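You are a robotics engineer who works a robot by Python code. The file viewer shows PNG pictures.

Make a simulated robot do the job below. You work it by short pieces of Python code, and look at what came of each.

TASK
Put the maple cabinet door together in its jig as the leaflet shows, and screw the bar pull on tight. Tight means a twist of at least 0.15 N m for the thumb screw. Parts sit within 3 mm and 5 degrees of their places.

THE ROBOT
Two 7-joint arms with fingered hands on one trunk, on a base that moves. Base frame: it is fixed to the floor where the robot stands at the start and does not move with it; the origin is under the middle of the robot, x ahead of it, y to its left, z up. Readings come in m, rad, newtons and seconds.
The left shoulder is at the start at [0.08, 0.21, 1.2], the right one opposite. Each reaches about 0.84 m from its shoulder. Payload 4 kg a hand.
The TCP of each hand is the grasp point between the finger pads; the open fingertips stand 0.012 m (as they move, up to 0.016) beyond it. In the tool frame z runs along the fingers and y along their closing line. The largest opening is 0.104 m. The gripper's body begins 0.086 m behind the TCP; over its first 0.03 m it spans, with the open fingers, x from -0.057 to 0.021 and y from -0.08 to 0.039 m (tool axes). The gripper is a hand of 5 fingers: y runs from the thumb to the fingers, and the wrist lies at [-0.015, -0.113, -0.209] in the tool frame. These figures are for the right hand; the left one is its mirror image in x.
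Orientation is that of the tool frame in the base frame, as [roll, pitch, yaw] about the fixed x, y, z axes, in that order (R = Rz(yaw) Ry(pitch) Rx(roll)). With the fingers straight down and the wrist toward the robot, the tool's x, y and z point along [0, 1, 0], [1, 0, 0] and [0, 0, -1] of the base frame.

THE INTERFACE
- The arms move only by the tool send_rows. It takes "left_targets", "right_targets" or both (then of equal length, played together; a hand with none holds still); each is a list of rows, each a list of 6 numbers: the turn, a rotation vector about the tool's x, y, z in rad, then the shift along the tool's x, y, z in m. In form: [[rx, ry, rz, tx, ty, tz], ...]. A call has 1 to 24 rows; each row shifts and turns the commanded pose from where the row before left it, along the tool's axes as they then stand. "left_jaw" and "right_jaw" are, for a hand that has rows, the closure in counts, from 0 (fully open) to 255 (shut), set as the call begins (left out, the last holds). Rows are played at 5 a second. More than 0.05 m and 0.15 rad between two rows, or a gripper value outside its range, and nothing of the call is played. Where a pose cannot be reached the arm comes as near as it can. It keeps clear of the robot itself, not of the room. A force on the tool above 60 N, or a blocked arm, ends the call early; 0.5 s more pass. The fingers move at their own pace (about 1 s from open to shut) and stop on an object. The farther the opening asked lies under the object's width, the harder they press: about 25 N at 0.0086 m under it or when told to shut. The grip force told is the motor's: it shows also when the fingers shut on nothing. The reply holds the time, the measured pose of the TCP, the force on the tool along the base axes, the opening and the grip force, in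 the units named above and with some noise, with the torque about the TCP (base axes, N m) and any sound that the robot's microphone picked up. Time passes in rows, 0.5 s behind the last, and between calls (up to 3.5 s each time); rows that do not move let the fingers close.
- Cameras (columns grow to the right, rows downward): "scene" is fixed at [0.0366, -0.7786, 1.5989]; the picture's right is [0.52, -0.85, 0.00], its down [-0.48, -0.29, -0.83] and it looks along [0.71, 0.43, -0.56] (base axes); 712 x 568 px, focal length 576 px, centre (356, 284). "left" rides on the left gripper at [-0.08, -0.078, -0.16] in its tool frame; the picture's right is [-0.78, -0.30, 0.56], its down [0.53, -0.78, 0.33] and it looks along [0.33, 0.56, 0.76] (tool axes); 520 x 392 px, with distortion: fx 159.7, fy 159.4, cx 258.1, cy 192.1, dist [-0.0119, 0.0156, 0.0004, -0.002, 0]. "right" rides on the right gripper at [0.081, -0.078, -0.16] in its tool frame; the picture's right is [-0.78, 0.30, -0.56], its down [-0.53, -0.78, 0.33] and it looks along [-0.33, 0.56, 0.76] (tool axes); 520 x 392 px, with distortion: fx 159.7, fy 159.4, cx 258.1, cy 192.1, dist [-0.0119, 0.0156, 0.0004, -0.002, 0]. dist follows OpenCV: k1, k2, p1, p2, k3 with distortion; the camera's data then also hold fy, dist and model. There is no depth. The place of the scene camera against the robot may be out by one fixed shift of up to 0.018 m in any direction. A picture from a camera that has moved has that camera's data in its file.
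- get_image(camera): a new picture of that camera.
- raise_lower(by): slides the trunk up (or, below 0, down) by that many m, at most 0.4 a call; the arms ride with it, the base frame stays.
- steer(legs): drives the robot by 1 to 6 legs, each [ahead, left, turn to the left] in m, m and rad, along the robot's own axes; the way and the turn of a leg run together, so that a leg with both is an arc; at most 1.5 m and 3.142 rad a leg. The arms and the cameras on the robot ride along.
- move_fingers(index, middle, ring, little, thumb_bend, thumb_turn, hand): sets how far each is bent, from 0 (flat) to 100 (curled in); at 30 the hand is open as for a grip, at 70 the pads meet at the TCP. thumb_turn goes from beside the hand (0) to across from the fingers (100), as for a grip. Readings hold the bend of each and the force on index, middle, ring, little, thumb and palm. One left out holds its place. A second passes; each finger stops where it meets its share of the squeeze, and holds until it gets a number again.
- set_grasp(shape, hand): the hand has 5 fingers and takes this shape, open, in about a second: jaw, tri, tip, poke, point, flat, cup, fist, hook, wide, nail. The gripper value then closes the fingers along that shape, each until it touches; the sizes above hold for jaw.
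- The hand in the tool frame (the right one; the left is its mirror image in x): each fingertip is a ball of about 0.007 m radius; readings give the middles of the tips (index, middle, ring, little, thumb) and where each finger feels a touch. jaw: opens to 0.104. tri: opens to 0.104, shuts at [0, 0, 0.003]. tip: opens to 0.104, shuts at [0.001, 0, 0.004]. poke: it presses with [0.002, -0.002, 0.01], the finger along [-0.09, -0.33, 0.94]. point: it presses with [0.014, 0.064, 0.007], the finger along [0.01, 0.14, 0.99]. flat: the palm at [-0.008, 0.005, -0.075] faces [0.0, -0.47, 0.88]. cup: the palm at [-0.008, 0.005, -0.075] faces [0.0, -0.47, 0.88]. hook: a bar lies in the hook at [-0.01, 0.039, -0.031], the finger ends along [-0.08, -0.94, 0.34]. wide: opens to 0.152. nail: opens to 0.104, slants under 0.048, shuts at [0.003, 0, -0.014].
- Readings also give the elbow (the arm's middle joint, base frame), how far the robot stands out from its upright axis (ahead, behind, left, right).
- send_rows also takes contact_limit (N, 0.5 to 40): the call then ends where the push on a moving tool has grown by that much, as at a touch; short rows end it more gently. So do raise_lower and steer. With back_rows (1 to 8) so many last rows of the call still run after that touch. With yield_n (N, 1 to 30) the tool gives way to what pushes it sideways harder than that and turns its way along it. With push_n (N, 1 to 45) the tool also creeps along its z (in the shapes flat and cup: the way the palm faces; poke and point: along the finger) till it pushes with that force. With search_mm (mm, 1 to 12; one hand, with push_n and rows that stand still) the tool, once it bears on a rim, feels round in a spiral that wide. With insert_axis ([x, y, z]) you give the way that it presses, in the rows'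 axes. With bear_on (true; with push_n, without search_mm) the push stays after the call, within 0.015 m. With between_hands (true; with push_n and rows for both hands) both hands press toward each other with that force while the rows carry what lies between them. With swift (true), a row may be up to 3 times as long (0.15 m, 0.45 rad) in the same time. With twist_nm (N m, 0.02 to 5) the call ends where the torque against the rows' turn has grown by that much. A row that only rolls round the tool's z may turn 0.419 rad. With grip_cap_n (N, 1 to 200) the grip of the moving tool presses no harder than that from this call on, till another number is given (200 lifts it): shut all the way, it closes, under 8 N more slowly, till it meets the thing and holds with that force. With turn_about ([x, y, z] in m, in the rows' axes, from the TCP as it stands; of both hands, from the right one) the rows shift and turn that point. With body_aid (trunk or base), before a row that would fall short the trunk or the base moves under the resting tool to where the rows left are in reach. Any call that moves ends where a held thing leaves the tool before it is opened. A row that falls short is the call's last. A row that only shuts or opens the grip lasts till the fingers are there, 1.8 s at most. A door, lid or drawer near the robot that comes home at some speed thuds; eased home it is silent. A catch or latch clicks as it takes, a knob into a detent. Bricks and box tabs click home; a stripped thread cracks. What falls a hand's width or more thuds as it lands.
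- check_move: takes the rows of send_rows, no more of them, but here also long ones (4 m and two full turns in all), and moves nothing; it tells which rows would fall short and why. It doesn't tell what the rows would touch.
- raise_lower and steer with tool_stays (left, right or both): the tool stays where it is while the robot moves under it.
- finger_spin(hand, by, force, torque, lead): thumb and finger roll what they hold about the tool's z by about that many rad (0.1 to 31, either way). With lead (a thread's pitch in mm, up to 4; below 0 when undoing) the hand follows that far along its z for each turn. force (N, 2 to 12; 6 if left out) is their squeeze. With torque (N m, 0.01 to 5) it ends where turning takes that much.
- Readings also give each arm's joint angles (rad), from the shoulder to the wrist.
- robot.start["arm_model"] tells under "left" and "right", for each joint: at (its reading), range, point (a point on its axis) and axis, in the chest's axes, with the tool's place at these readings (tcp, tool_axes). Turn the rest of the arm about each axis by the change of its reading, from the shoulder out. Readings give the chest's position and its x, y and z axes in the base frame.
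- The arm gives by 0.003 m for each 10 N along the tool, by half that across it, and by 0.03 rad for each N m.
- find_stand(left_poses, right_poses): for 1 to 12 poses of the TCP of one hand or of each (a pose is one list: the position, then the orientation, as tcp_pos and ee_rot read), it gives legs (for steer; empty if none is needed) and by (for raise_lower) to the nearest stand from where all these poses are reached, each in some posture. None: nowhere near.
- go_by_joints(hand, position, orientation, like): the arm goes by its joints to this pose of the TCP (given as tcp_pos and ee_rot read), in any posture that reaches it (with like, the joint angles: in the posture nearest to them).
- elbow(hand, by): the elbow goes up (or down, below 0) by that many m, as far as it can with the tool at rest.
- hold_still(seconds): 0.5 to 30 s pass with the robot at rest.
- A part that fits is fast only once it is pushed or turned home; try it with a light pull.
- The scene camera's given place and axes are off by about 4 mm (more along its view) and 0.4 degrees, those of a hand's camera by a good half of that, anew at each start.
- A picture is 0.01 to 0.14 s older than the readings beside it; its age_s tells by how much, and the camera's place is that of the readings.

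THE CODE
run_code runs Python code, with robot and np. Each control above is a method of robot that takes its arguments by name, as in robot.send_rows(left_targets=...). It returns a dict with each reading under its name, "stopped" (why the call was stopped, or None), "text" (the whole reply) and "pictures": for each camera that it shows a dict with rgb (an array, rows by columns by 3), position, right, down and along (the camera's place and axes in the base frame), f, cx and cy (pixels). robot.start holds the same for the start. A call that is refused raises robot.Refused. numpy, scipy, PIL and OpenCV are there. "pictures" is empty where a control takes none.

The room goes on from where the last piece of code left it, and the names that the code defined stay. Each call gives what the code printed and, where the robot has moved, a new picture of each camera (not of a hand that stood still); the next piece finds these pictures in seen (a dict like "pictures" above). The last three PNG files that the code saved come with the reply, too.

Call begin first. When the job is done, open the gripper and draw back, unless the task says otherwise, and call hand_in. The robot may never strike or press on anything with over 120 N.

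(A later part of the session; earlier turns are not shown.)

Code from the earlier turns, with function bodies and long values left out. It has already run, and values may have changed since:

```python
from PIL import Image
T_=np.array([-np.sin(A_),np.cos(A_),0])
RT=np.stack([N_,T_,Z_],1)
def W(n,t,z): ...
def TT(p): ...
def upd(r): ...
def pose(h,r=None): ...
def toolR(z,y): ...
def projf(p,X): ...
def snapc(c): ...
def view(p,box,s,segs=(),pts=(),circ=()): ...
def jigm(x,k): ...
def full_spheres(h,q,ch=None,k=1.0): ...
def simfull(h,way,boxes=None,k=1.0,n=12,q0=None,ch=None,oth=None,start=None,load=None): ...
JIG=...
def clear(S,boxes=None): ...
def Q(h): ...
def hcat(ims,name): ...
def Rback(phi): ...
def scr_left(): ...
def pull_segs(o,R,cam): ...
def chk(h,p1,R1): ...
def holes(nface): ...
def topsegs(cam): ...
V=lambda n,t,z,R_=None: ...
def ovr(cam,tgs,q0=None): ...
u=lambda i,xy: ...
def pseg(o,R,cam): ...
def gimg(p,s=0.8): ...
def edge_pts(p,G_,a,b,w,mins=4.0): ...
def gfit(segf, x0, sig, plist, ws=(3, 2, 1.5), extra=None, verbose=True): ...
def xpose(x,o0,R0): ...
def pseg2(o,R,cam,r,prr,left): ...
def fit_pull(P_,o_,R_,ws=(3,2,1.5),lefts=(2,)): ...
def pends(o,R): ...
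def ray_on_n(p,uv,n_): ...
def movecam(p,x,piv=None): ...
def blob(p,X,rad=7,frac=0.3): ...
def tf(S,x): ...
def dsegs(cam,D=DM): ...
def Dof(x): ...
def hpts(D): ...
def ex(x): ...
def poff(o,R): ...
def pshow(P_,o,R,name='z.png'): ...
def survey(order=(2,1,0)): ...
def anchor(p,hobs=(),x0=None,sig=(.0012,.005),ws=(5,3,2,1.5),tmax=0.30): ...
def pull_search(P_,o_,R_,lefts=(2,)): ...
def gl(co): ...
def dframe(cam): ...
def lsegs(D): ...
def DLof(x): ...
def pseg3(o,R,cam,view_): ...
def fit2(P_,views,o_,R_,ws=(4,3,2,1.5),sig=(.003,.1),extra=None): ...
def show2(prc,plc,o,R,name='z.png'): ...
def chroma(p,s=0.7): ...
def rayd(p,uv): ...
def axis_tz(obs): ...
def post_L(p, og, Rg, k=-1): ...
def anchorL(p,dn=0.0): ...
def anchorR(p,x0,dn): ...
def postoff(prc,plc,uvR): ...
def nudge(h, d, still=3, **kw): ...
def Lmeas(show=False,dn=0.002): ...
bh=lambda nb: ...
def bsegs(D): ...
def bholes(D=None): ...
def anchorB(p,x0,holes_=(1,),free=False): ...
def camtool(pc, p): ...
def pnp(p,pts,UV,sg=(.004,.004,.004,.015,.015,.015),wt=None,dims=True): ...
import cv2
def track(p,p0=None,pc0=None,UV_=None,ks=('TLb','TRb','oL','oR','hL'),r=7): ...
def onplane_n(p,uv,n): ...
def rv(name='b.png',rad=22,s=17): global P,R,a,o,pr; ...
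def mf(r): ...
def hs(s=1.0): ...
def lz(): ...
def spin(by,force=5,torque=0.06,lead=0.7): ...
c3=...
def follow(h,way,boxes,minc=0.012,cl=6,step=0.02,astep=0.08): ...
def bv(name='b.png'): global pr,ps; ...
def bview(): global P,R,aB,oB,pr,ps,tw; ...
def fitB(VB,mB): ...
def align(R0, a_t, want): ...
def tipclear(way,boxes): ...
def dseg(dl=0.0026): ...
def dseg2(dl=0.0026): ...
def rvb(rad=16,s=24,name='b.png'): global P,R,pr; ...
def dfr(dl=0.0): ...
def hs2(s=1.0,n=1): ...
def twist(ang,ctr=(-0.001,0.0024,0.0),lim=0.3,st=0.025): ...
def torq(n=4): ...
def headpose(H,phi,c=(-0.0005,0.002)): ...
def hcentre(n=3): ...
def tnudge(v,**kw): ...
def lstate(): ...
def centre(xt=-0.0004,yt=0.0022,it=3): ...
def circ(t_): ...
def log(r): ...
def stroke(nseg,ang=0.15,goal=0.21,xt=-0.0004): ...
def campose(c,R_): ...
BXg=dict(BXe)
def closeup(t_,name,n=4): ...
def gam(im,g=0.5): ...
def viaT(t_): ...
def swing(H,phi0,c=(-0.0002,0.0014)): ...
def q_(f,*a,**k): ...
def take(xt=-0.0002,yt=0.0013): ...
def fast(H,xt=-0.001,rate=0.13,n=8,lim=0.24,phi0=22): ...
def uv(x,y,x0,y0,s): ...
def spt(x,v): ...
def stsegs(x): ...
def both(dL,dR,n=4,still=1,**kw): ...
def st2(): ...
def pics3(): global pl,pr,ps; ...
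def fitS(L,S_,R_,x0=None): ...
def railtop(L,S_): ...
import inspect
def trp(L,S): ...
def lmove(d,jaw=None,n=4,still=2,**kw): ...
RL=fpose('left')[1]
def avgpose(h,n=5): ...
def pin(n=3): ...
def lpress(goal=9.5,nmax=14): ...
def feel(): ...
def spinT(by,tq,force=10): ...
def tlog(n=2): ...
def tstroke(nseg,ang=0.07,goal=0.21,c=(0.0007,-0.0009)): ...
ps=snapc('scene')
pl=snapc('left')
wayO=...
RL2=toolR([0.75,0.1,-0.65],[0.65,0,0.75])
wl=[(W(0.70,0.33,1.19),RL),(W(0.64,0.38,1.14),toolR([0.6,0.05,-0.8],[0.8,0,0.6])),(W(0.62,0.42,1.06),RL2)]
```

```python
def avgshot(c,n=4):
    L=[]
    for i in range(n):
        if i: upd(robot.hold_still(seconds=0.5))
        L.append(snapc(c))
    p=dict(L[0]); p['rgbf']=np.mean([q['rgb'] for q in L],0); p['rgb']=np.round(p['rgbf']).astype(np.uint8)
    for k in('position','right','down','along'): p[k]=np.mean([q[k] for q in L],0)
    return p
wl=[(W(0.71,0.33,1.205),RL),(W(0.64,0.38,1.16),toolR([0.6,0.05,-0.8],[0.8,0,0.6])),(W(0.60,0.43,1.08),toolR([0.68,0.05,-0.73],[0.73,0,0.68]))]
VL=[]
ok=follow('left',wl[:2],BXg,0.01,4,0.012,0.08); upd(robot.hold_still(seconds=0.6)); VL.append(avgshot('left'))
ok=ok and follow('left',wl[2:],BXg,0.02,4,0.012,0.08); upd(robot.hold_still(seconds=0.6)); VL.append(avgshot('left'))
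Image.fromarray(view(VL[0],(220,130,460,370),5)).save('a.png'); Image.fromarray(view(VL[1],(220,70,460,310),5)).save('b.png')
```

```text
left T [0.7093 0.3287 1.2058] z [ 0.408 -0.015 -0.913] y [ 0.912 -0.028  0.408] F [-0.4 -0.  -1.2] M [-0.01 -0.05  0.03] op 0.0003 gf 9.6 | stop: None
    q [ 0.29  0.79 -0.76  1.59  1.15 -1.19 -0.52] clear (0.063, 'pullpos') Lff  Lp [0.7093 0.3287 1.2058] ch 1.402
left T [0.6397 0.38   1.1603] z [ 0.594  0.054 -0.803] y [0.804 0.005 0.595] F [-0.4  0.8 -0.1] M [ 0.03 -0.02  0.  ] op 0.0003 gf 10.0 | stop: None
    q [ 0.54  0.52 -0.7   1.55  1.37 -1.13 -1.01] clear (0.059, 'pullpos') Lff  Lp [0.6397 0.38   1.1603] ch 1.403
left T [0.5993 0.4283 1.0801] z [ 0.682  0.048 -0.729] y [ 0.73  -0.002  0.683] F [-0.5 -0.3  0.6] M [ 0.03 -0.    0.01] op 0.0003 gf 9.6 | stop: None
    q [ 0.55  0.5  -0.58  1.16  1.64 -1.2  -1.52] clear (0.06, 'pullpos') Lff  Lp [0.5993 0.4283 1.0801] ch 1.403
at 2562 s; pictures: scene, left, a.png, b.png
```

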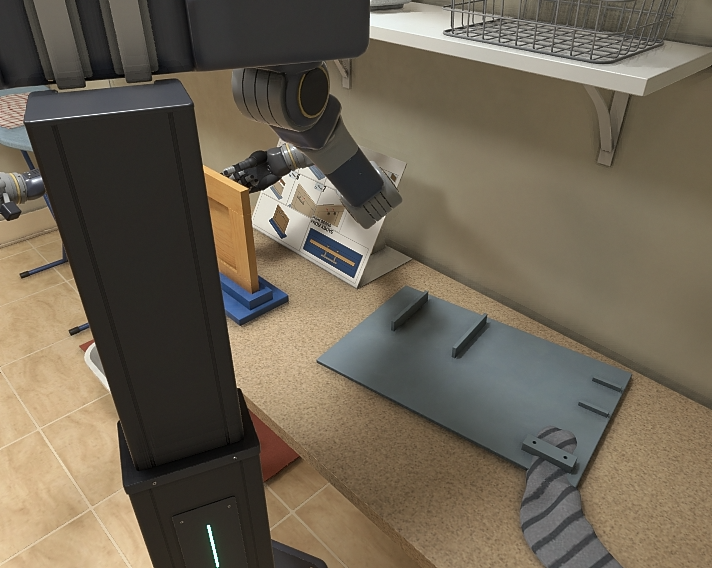

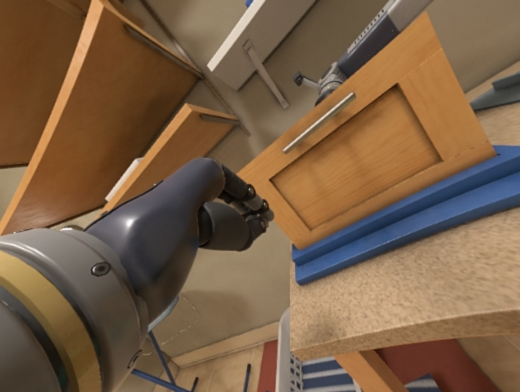

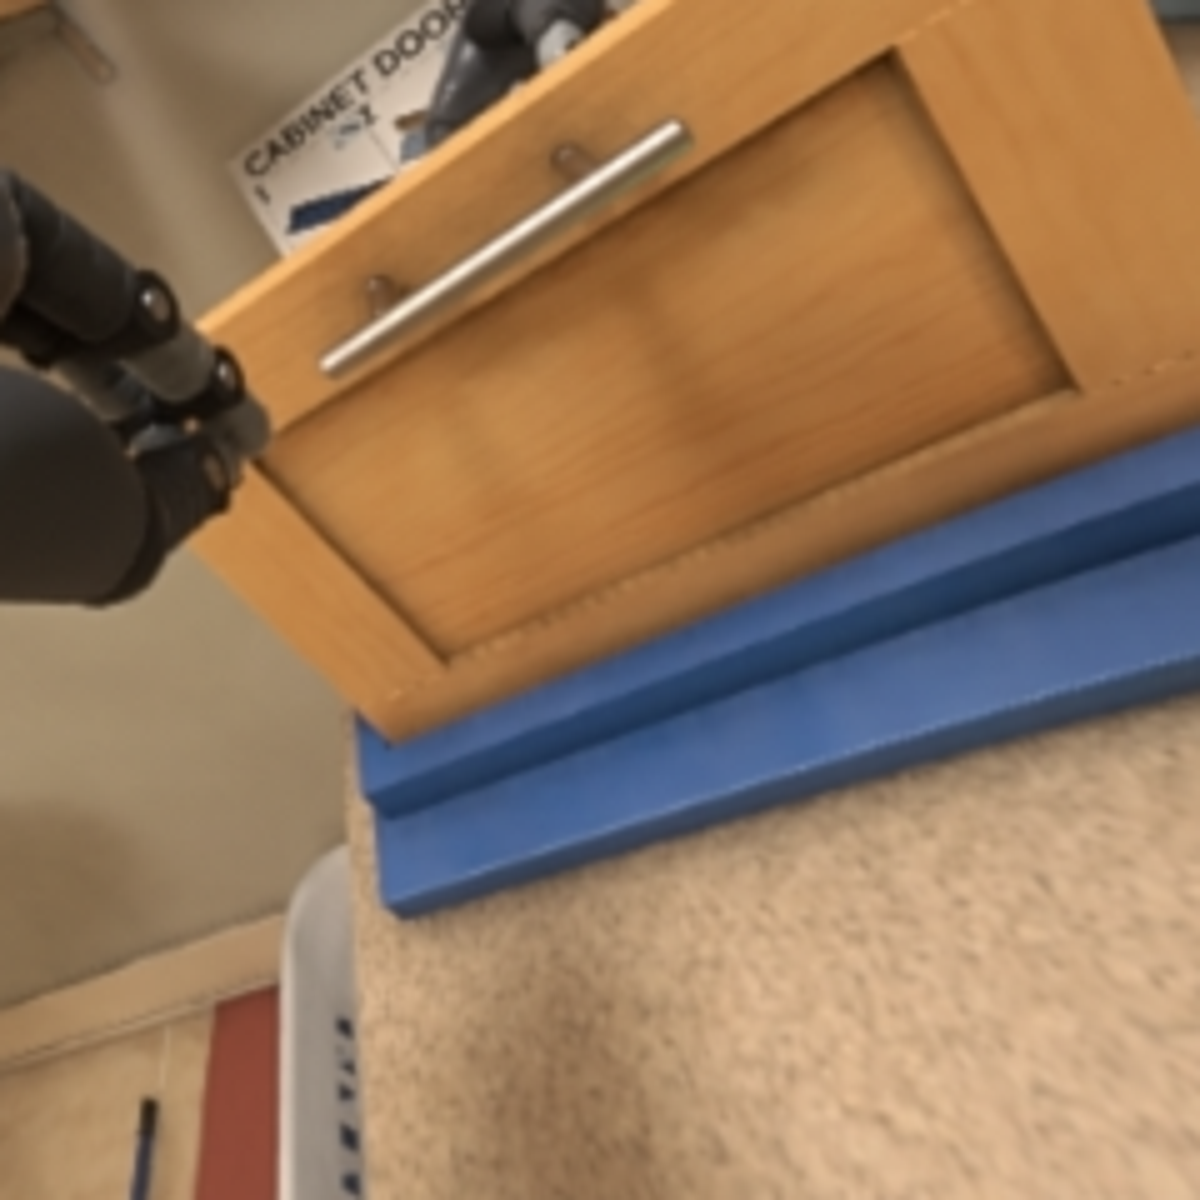

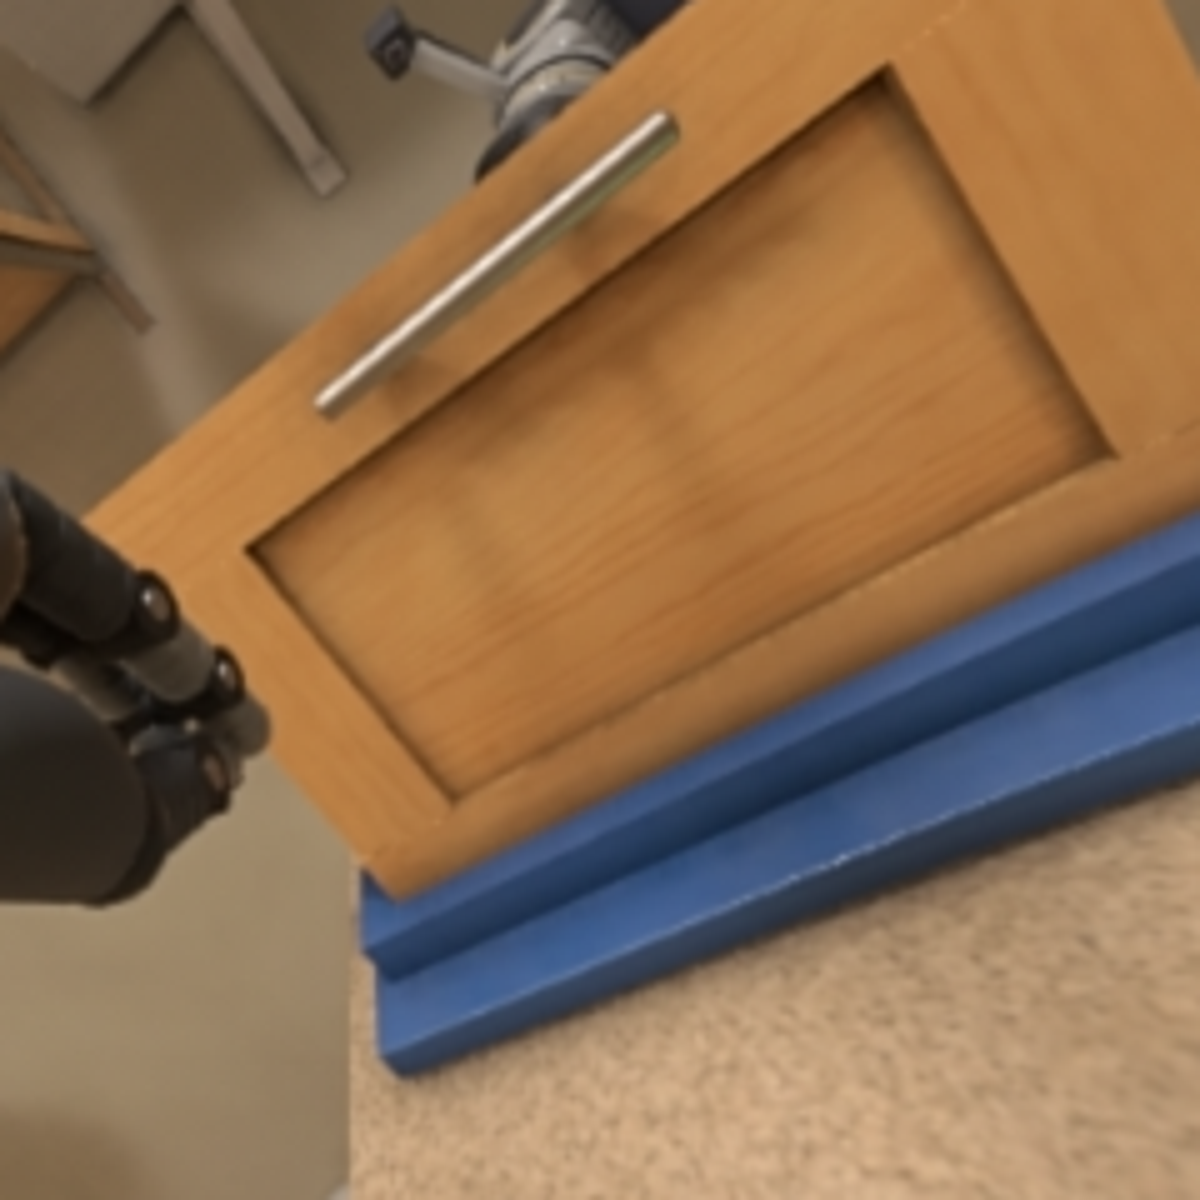

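```python
def rectify(p,origin,e1,e2,w,h,res=0.0003):
    U,V_=np.meshgrid(np.arange(int(w/res))*res,np.arange(int(h/res))*res)
    X=np.array(origin)[None,:]+U.reshape(-1,1)*np.array(e1)[None,:]+V_.reshape(-1,1)*np.array(e2)[None,:]
    Xb=W(0,0,0)[None,:]+X@RT.T
    q=projf(p,Xb).astype(np.float32).reshape(U.shape+(2,))
    return cv2.remap(p['rgb'],q[...,0],q[...,1],cv2.INTER_CUBIC)
def frontrect(p,name):
    im=rectify(p,(0.7667,0.521,1.16),(0,-1,0),(0,0,-1),0.42,0.29)
    im=np.ascontiguousarray(im)
    for t_ in(0.1311,0.1827,0.4395,0.4911):
        for z_ in(1.1418,1.0895,0.9325,0.906):
            cv2.drawMarker(im,(int(round((0.521-t_)/0.0003)),int(round((1.16-z_)/0.0003))),(0,255,0),cv2.MARKER_CROSS,14,1)
    Image.fromarray(im).save(name)
frontrect(VL[0],'a.png'); frontrect(VL[1],'b.png')
```

```text
at 2562 s; pictures: a.png, b.png
```

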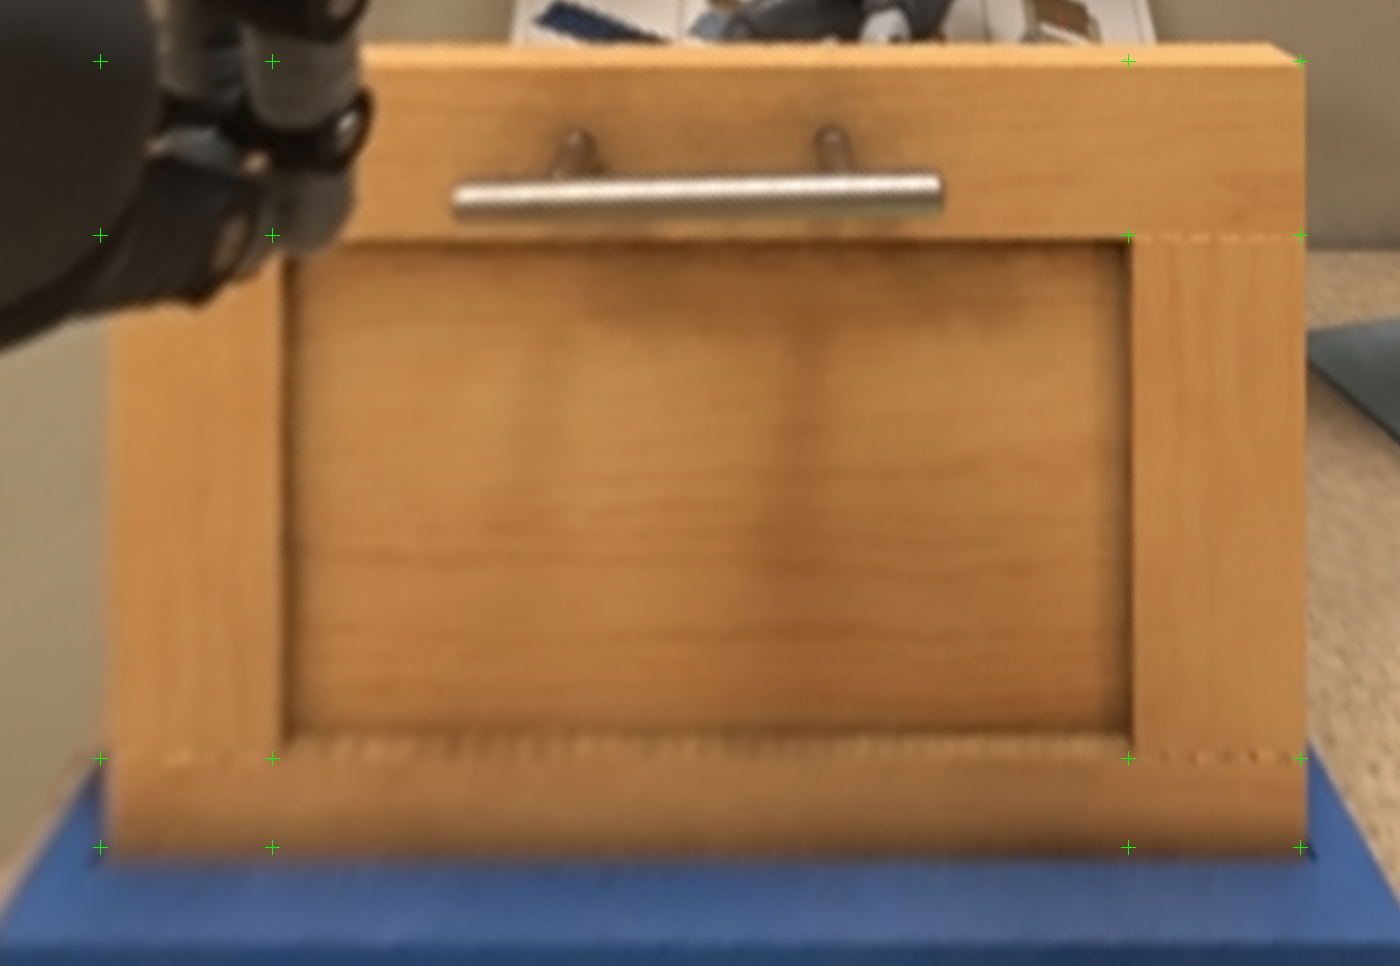

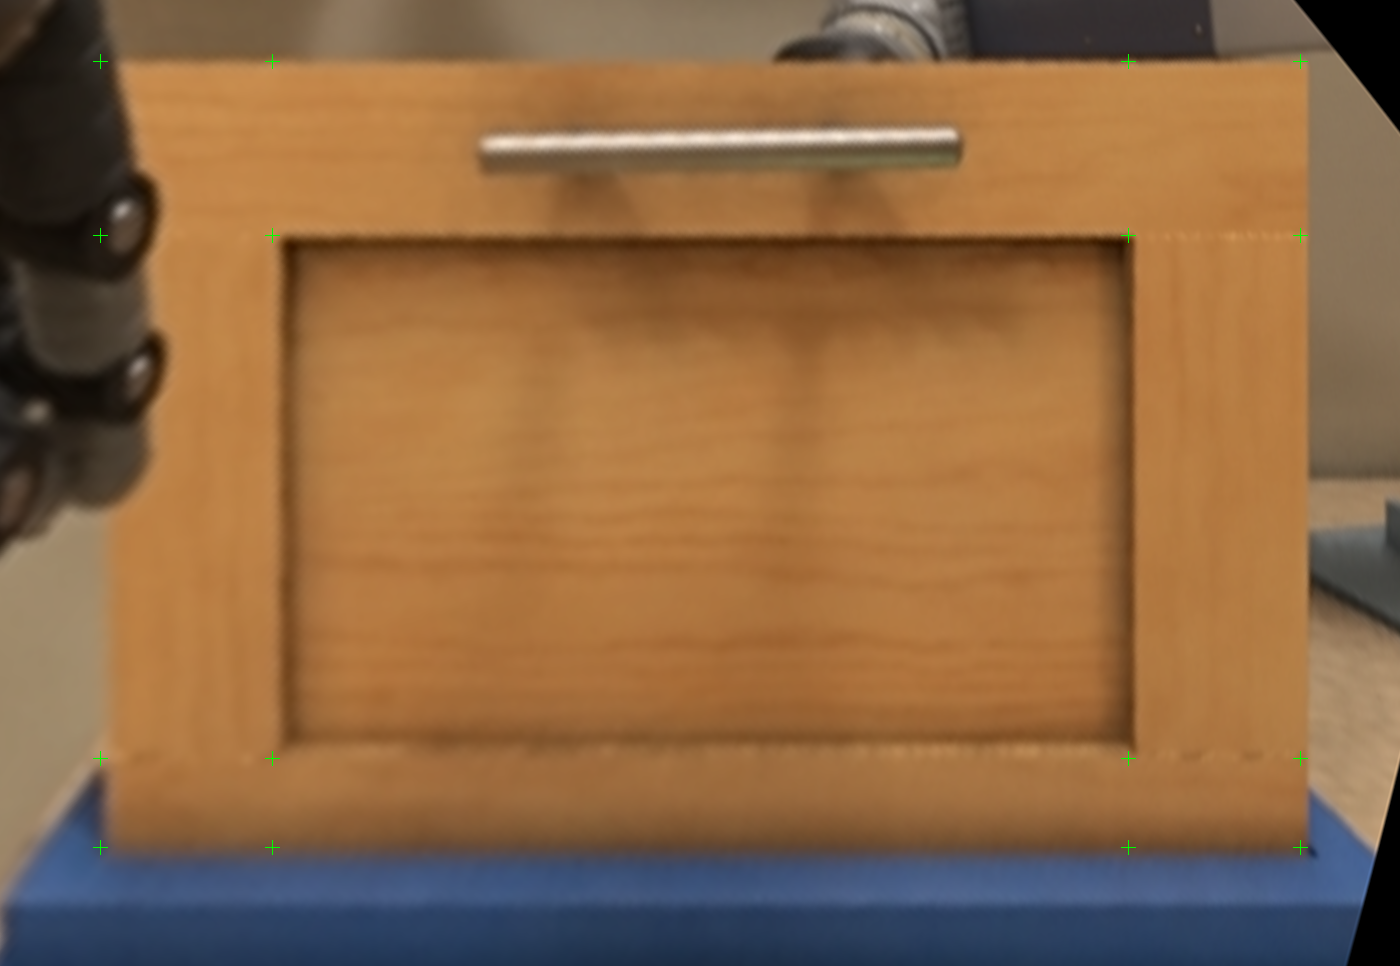

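```python
ims=[]
ps=avgshot('scene',3)
for p in (VL[0],VL[1]):
    a_=rectify(p,(0.80,0.53,0.906),(0,-1,0),(-1,0,0),0.07,0.07,res=0.0002); b_=rectify(p,(0.80,0.162,0.906),(0,-1,0),(-1,0,0),0.07,0.07,res=0.0002)
    ims.append(np.hstack([a_,np.zeros((a_.shape[0],6,3),np.uint8),b_]))
im=np.vstack(ims); im=cv2.resize(im,None,fx=2,fy=2,interpolation=cv2.INTER_CUBIC)
Image.fromarray(im).save('a.png'); print(im.shape)
Image.fromarray(view(ps,(220,265,295,330),14)).save('b.png')
```

```text
(1400, 1412, 3)
at 2563 s; pictures: scene, a.png, b.png
```

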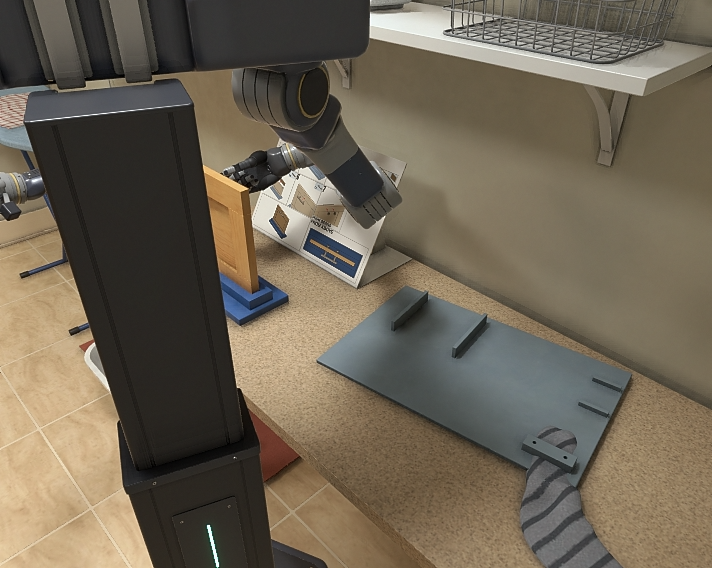

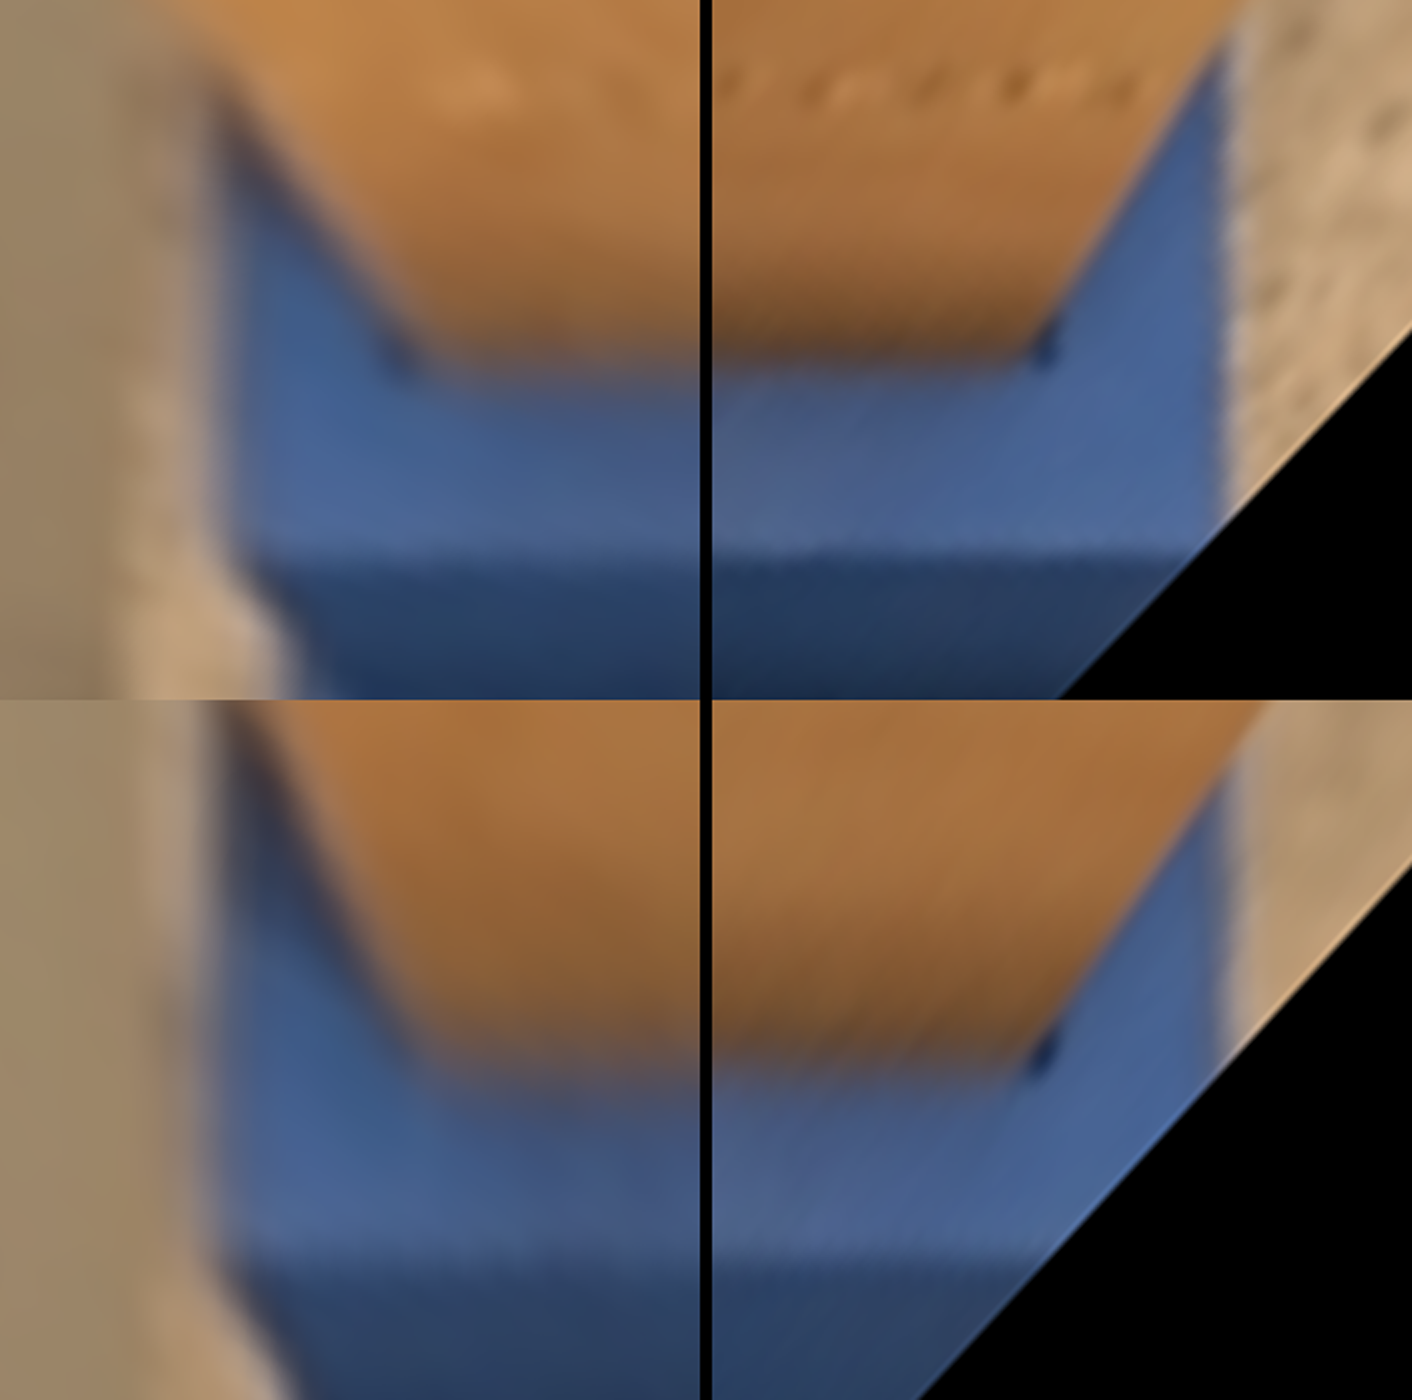

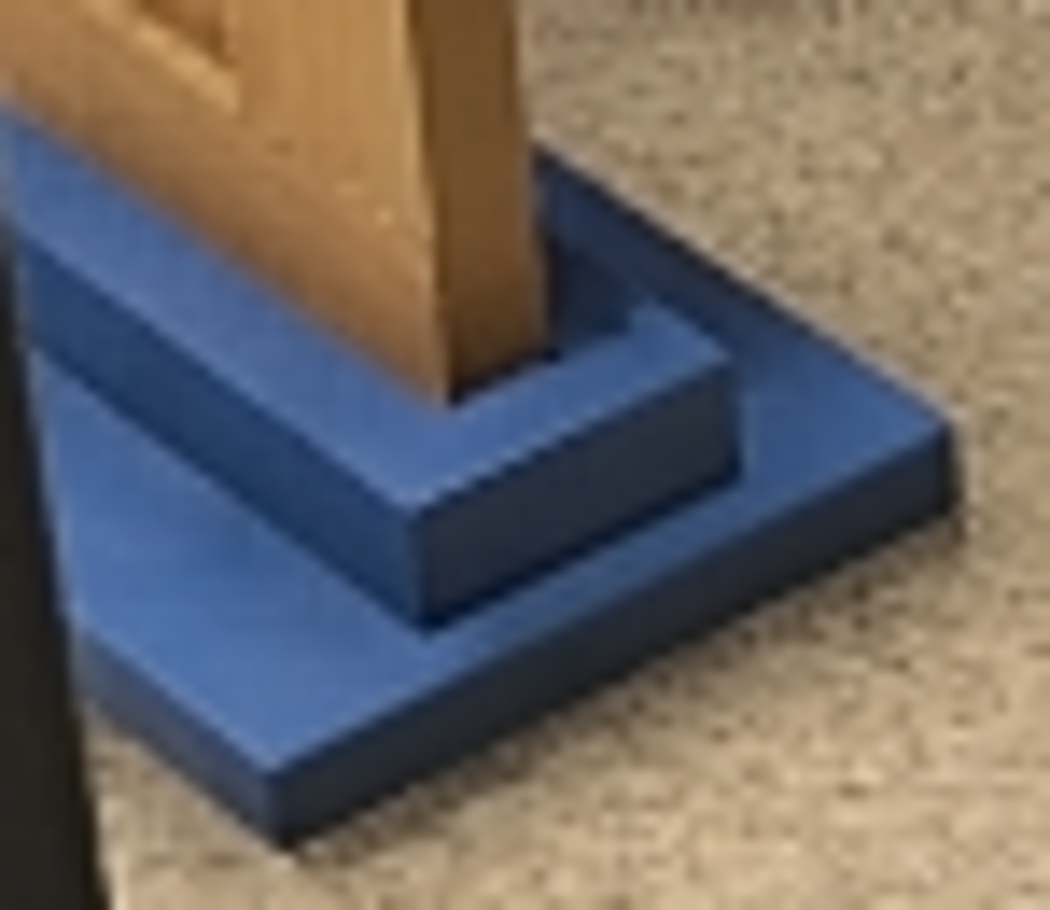

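```python
cands={
'up':[(W(0.835,0.262,1.125),Rback(42)),(W(0.85,0.23,1.15),toolR([-0.92,0.1,-0.38],[0.2,0.85,-0.35])),(W(0.85,0.2,1.19),toolR([-0.65,0.3,-0.7],[0.45,0.85,-0.05])),(W(0.82,0.17,1.22),toolR([-0.3,0.55,-0.78],[0.7,0.65,0.2])),(W(0.74,0.12,1.23),toolR([0.1,0.55,-0.83],[0.9,0.3,0.3])),(W(0.66,0.02,1.2),toolR([0.4,0.3,-0.85],[0.9,0.0,0.4]))],
'side':[(W(0.835,0.262,1.125),Rback(42)),(W(0.86,0.23,1.13),toolR([-0.86,0.1,-0.5],[0.25,0.94,-0.23])),(W(0.88,0.18,1.13),toolR([-0.5,0.3,-0.8],[0.4,0.9,0.1])),(W(0.9,0.1,1.12),toolR([-0.05,0.45,-0.89],[0.8,0.55,0.2])),(W(0.88,0.0,1.10),toolR([0.3,0.35,-0.88],[0.95,0.1,0.3])),(W(0.80,-0.12,1.08),toolR([0.45,0.2,-0.85],[0.9,0.0,0.45]))]}
for k,w in cands.items():
    print(k); o=simfull('right',w,boxes=BXg)
```

```text
up
  sim [ 0.99  0.82 -1.04  1.01  1.84 -1.57  0.56] clear (0.012, 'headB') other 0.179 err 0.0001 jm 0.43
  sim [ 1.26  0.73 -1.07  1.44  1.62 -1.45  0.41] clear (0.029, 'headA') other 0.201 err 0.0001 jm 0.45
  sim [ 1.53  0.65 -1.14  1.95  1.29 -1.37  0.47] clear (0.013, 'wshelf') other 0.236 err 0.0002 jm 0.34
  sim [ 1.87  0.07 -1.36  2.46  0.6  -1.51  0.42] clear (0.016, 'wshelf') other 0.270 err 0.0001 jm 0.00
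  sim [ 0.67 -1.15 -1.3   2.57 -1.56 -0.78  1.04] clear (0.047, 'door') other 0.085 err 0.0374 jm 0.00
  sim [ 0.32 -1.15 -1.41  2.19 -2.26 -1.61  1.77] clear (0.081, 'door') other 0.103 err 0.0073 jm 0.00
side
  sim [ 0.99  0.82 -1.04  1.01  1.84 -1.57  0.56] clear (0.012, 'headB') other 0.179 err 0.0001 jm 0.43
  sim [ 1.28  0.72 -1.08  1.44  1.57 -1.41  0.22] clear (0.03, 'headA') other 0.202 err 0.0002 jm 0.45
  sim [ 1.71  0.49 -1.23  1.89  1.19 -1.34  0.03] clear (0.045, 'door') other 0.244 err 0.0000 jm 0.16
  sim [ 1.82 -0.5  -0.77  2.34  0.44 -1.4  -0.45] clear (0.056, 'door') other 0.208 err 0.0000 jm 0.00
  sim [ 1.6  -1.15 -0.22  2.45  0.83 -0.65 -0.94] clear (0.081, 'rrail') other 0.042 err 0.0001 jm 0.00
  sim [-0.83 -1.11 -0.52  2.25 -1.37 -2.01  2.42] clear (0.065, 'wshelf') other 0.075 err 0.0017 jm 0.00
at 2563 s; pictures: none, as the robot has not moved
```

```python
wayO=[(W(0.835,0.262,1.125),Rback(45)),(W(0.84,0.2,1.14),Rback(55)),(W(0.84,0.14,1.16),Rback(60)),(W(0.84,0.10,1.17),Rback(60))]
o=simfull('right',wayO,boxes=BXg)
r=upd(robot.hold_still(seconds=0.5)); bx=r['robot x, y, heading']; print(bx, np.round(TT(np.array([bx[0],bx[1],0])),3), r['stands out'], np.arctan2(T_[1],T_[0]))
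S_=full_spheres('right',np.array(o[0])); print(type(S_), len(S_), S_[0] if not isinstance(S_,tuple) else [np.shape(x) for x in S_])
```

```text
sim [ 0.98  0.83 -1.05  1.01  1.83 -1.58  0.61] clear (0.012, 'headB') other 0.179 err 0.0001 jm 0.42
  sim [ 1.18  0.82 -1.12  1.21  1.78 -1.72  0.83] clear (0.022, 'headA') other 0.203 err 0.0001 jm 0.29
  sim [ 1.38  0.8  -1.16  1.39  1.78 -1.85  0.96] clear (0.032, 'headA') other 0.248 err 0.0000 jm 0.15
  sim [ 1.52  0.78 -1.18  1.48  1.78 -1.94  0.97] clear (0.038, 'door') other 0.293 err 0.0000 jm 0.07
[0.4149, -0.24, 0.94] [ 0.463 -0.125  0.   ] [0.605, 0.27, 0.341, 0.468] 1.3107963267948965
<class 'numpy.ndarray'> 30 [ 0.6678 -0.3233  1.3597  0.055 ]
at 2564 s; pictures: scene
```

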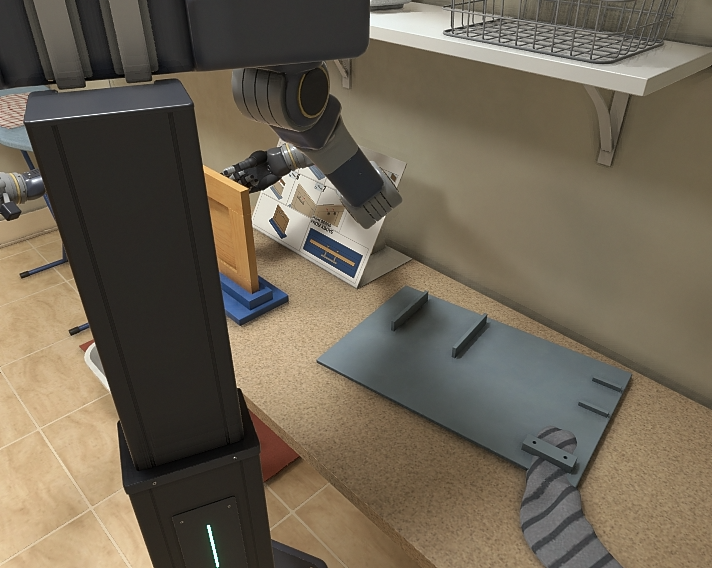

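```python
ok=follow('right',wayO[:3],BXg,0.008,3,0.008,0.06)
def sweep(legs):
    out=[]; d=np.zeros(3)
    for L in legs:
        best=(9,None)
        for s in np.linspace(0,1,15):
            for h in('left','right'):
                S_=full_spheres(h,np.array(Q(h))).copy(); S_[:,:3]+=RT@(d+s*np.array(L)); c=clear(S_,BXg)
                if c[0]<best[0]: best=(c[0],c[1],h,round(float(s),2))
        d=d+np.array(L); out.append(best)
    return out
print(sweep([(0,-0.13,0),(-0.30,0,0)]))
pr=snapc('right'); Image.fromarray(view(pr,(60,100,360,392),4)).save('a.png')
```

```text
right T [0.8338 0.2622 1.1274] z [-1.     0.005 -0.003] y [ 0.005  0.709 -0.705] F [0.2 0.5 0.7] M [ 0.02 -0.   -0.01] op 0.0325 gf 0.0 | stop: None
    q [ 1.    0.82 -1.05  1.04  1.81 -1.58  0.63] clear (0.025, 'headA') Lff  Lp [0.5995 0.4281 1.0802] ch 1.403
right T [0.8398 0.1992 1.1388] z [-1.    -0.004  0.002] y [-0.004  0.574 -0.818] F [-0.2  0.1 -0.3] M [ 0.01  0.01 -0.01] op 0.0325 gf 0.0 | stop: None
    q [ 1.19  0.82 -1.12  1.22  1.78 -1.72  0.83] clear (0.028, 'headA') Lff  Lp [0.5996 0.4279 1.0803] ch 1.403
right T [0.8406 0.1399 1.1594] z [-1.     0.002 -0.005] y [ 0.005  0.498 -0.867] F [0.9 0.2 0.4] M [0.03 0.01 0.03] op 0.0325 gf 0.0 | stop: None
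    q [ 1.41  0.84 -1.23  1.41  1.82 -1.81  0.96] clear (0.034, 'rrail') Lff  Lp [0.6    0.4284 1.0799] ch 1.401
[(0.034, 'rrail', 'right', 0.0), (0.047, 'pullpos', 'left', 0.0)]
at 2571 s; pictures: scene, right, a.png
```

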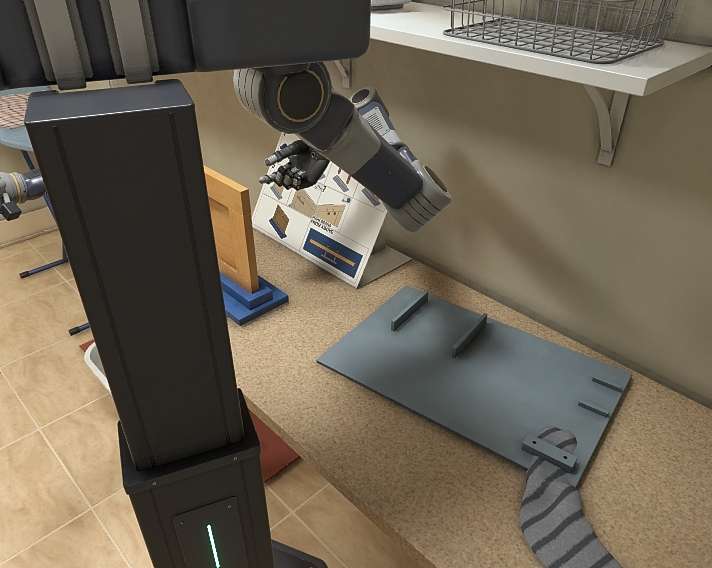

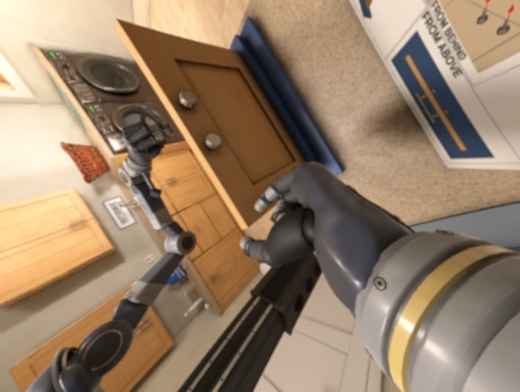

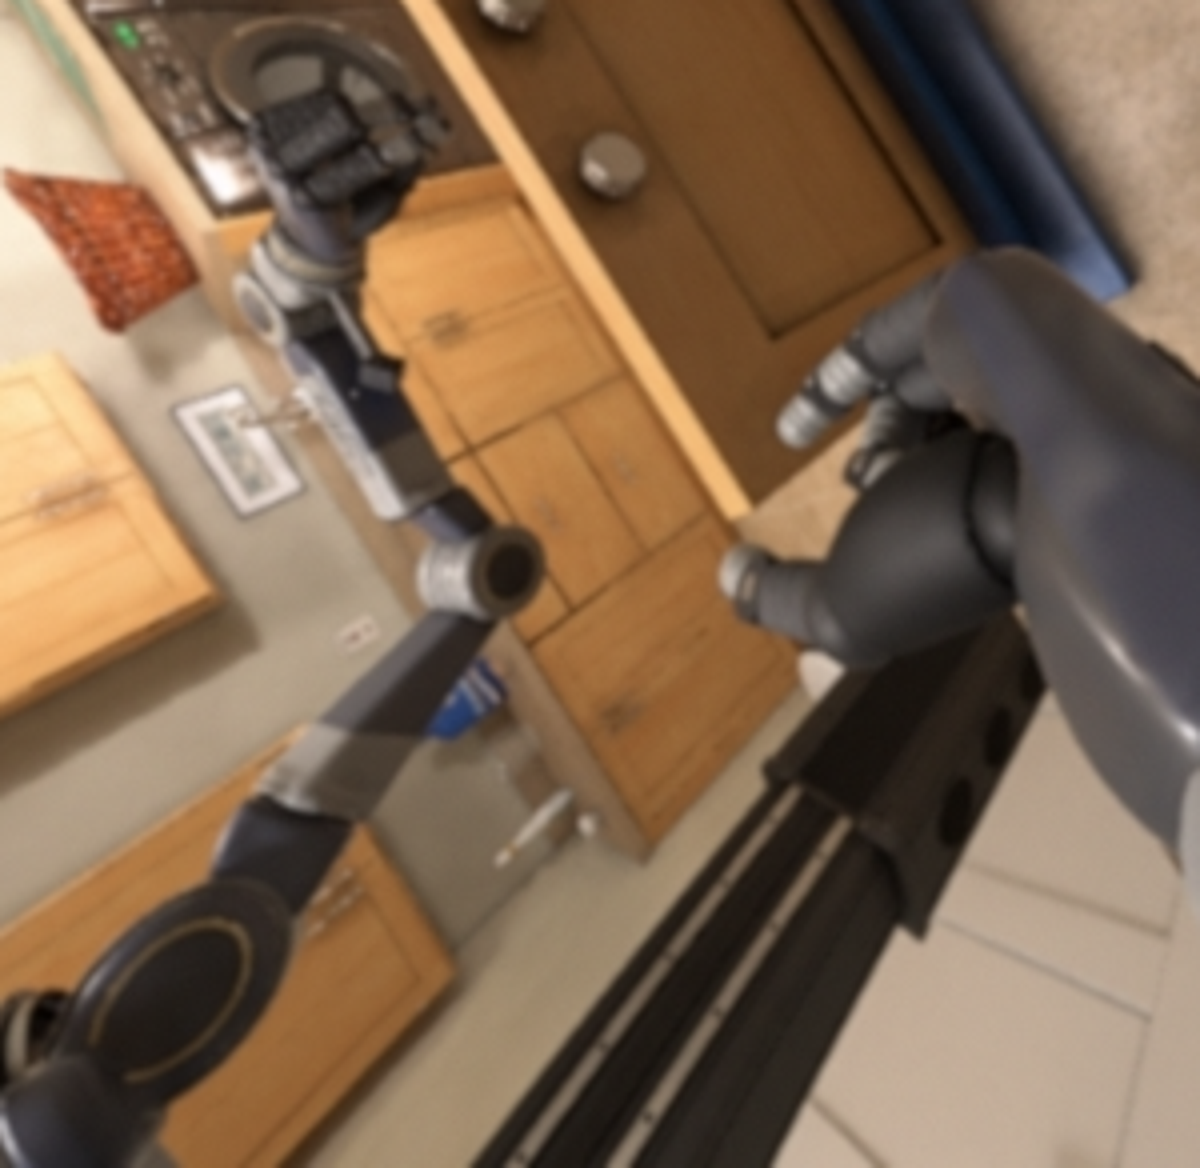

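```python
def drive(dn,dt,**kw):
    r=upd(robot.hold_still(seconds=0.5)); yaw=r['robot x, y, heading'][2]
    v=RT@np.array([dn,dt,0.]); a=np.array([np.cos(yaw),np.sin(yaw)]); l=np.array([-np.sin(yaw),np.cos(yaw)])
    r=upd(robot.steer(legs=[[float(v[:2]@a),float(v[:2]@l),0.0]],**kw)); print(r['stopped'],r['robot x, y, heading'],[np.round(TT(pose(h)[0]),3) for h in('left','right')])
    for l_ in r['text'].split('\n'):
        if 'sound' in l_ or 'hear' in l_ or 'bump' in l_: print(l_)
    return r
r=drive(-0.006,-0.13,contact_limit=5)
print(sweep([(-0.30,0,0)]))
```

```text
None [0.3737, -0.3631, 0.944] [array([0.595, 0.298, 1.079]), array([0.834, 0.012, 1.158])]
[(0.05, 'pullpos', 'left', 0.0)]
at 2575 s; pictures: scene, right, left
```

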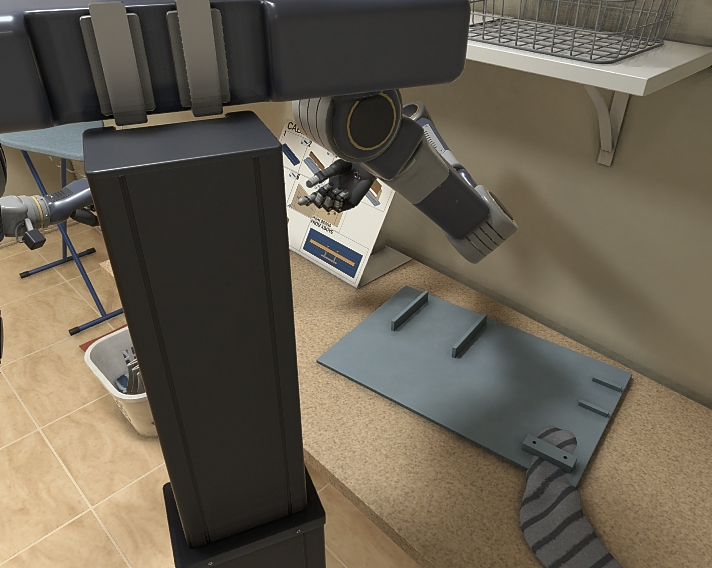

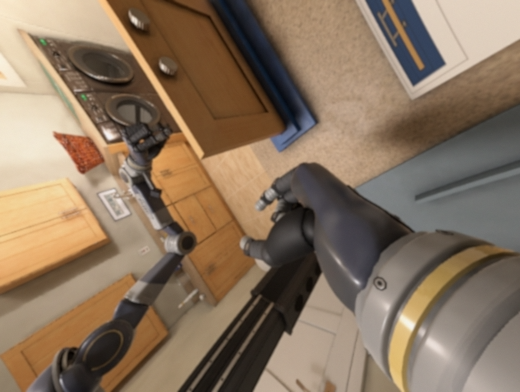

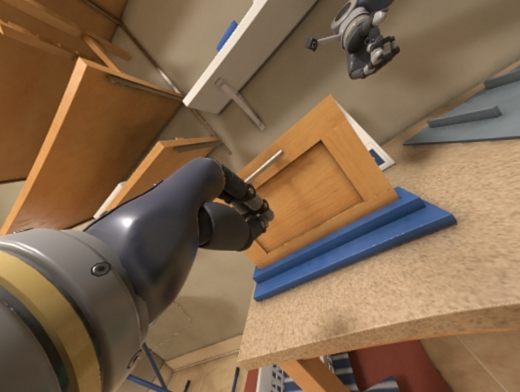

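```python
r=drive(-0.217,0,contact_limit=5)
upd(robot.hold_still(seconds=0.6)); pe=avgshot('right',4); print(np.round(TT(pe['position']),3))
im=rectify(pe,(0.70,0.1311,1.17),(1,0,0),(0,0,-1),0.16,0.32,res=0.0003); im=np.ascontiguousarray(im)
for n_ in(0.7667,0.786):
    for z_ in(1.1418,1.0895,0.9325,0.906): cv2.drawMarker(im,(int(round((n_-0.70)/0.0003)),int(round((1.17-z_)/0.0003))),(0,255,0),cv2.MARKER_CROSS,14,1)
Image.fromarray(im).save('a.png')
```

```text
None [0.1681, -0.3072, 0.943] [array([0.377, 0.3  , 1.08 ]), array([0.615, 0.011, 1.158])]
[0.775 0.042 1.266]
at 2583 s; pictures: scene, right, left, a.png
```

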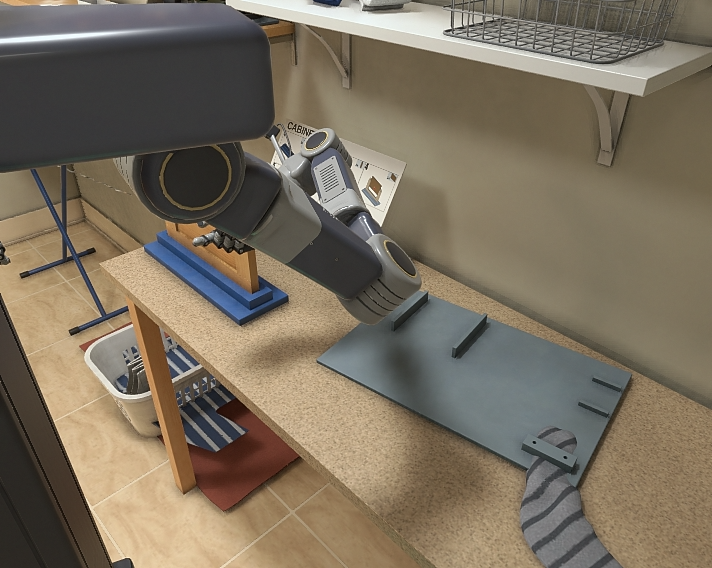

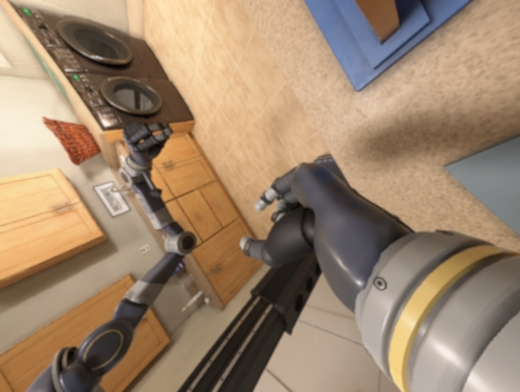

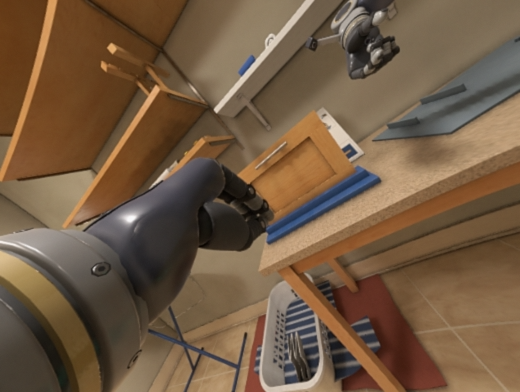

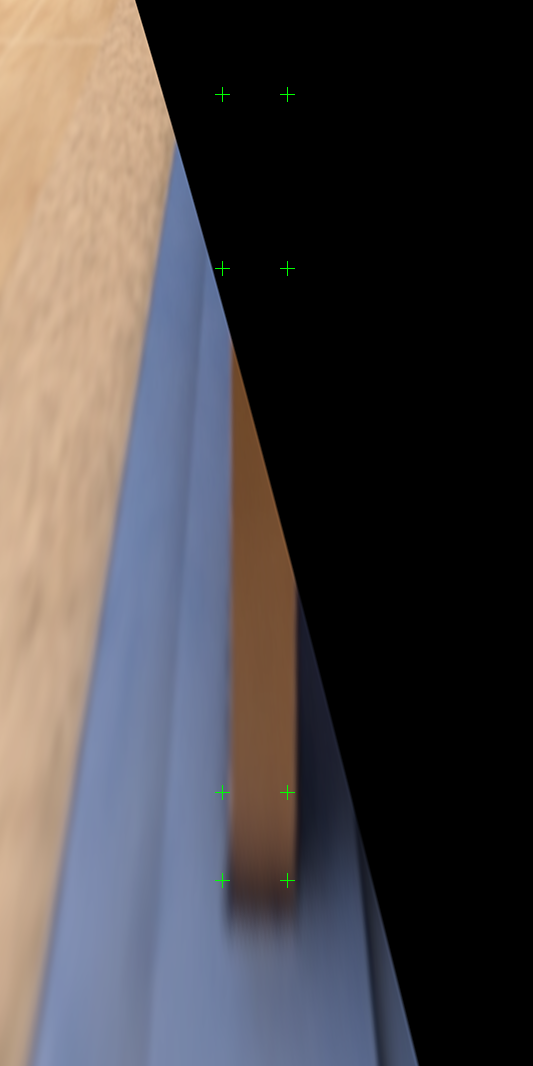

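```python
r=drive(-0.25,0.03,contact_limit=8)
r=upd(robot.set_grasp(shape='jaw',hand='left')); r=upd(robot.set_grasp(shape='jaw',hand='right'))
r=upd(robot.hold_still(seconds=3.0)); print(r['left_opening'],r['right_opening'],mf(r))
ps=avgshot('scene',2); Image.fromarray(view(ps,(120,90,420,340),4)).save('a.png')
```

```text
None [-0.0615, -0.2155, 0.942] [array([0.125, 0.328, 1.08 ]), array([0.365, 0.04 , 1.161])]
0.0987 0.1023 {'left': array([ 0.11, -0.03,  0.11]), 'right': array([ 0.03, -0.06,  0.03])}
at 2594 s; pictures: scene, right, left, a.png
```

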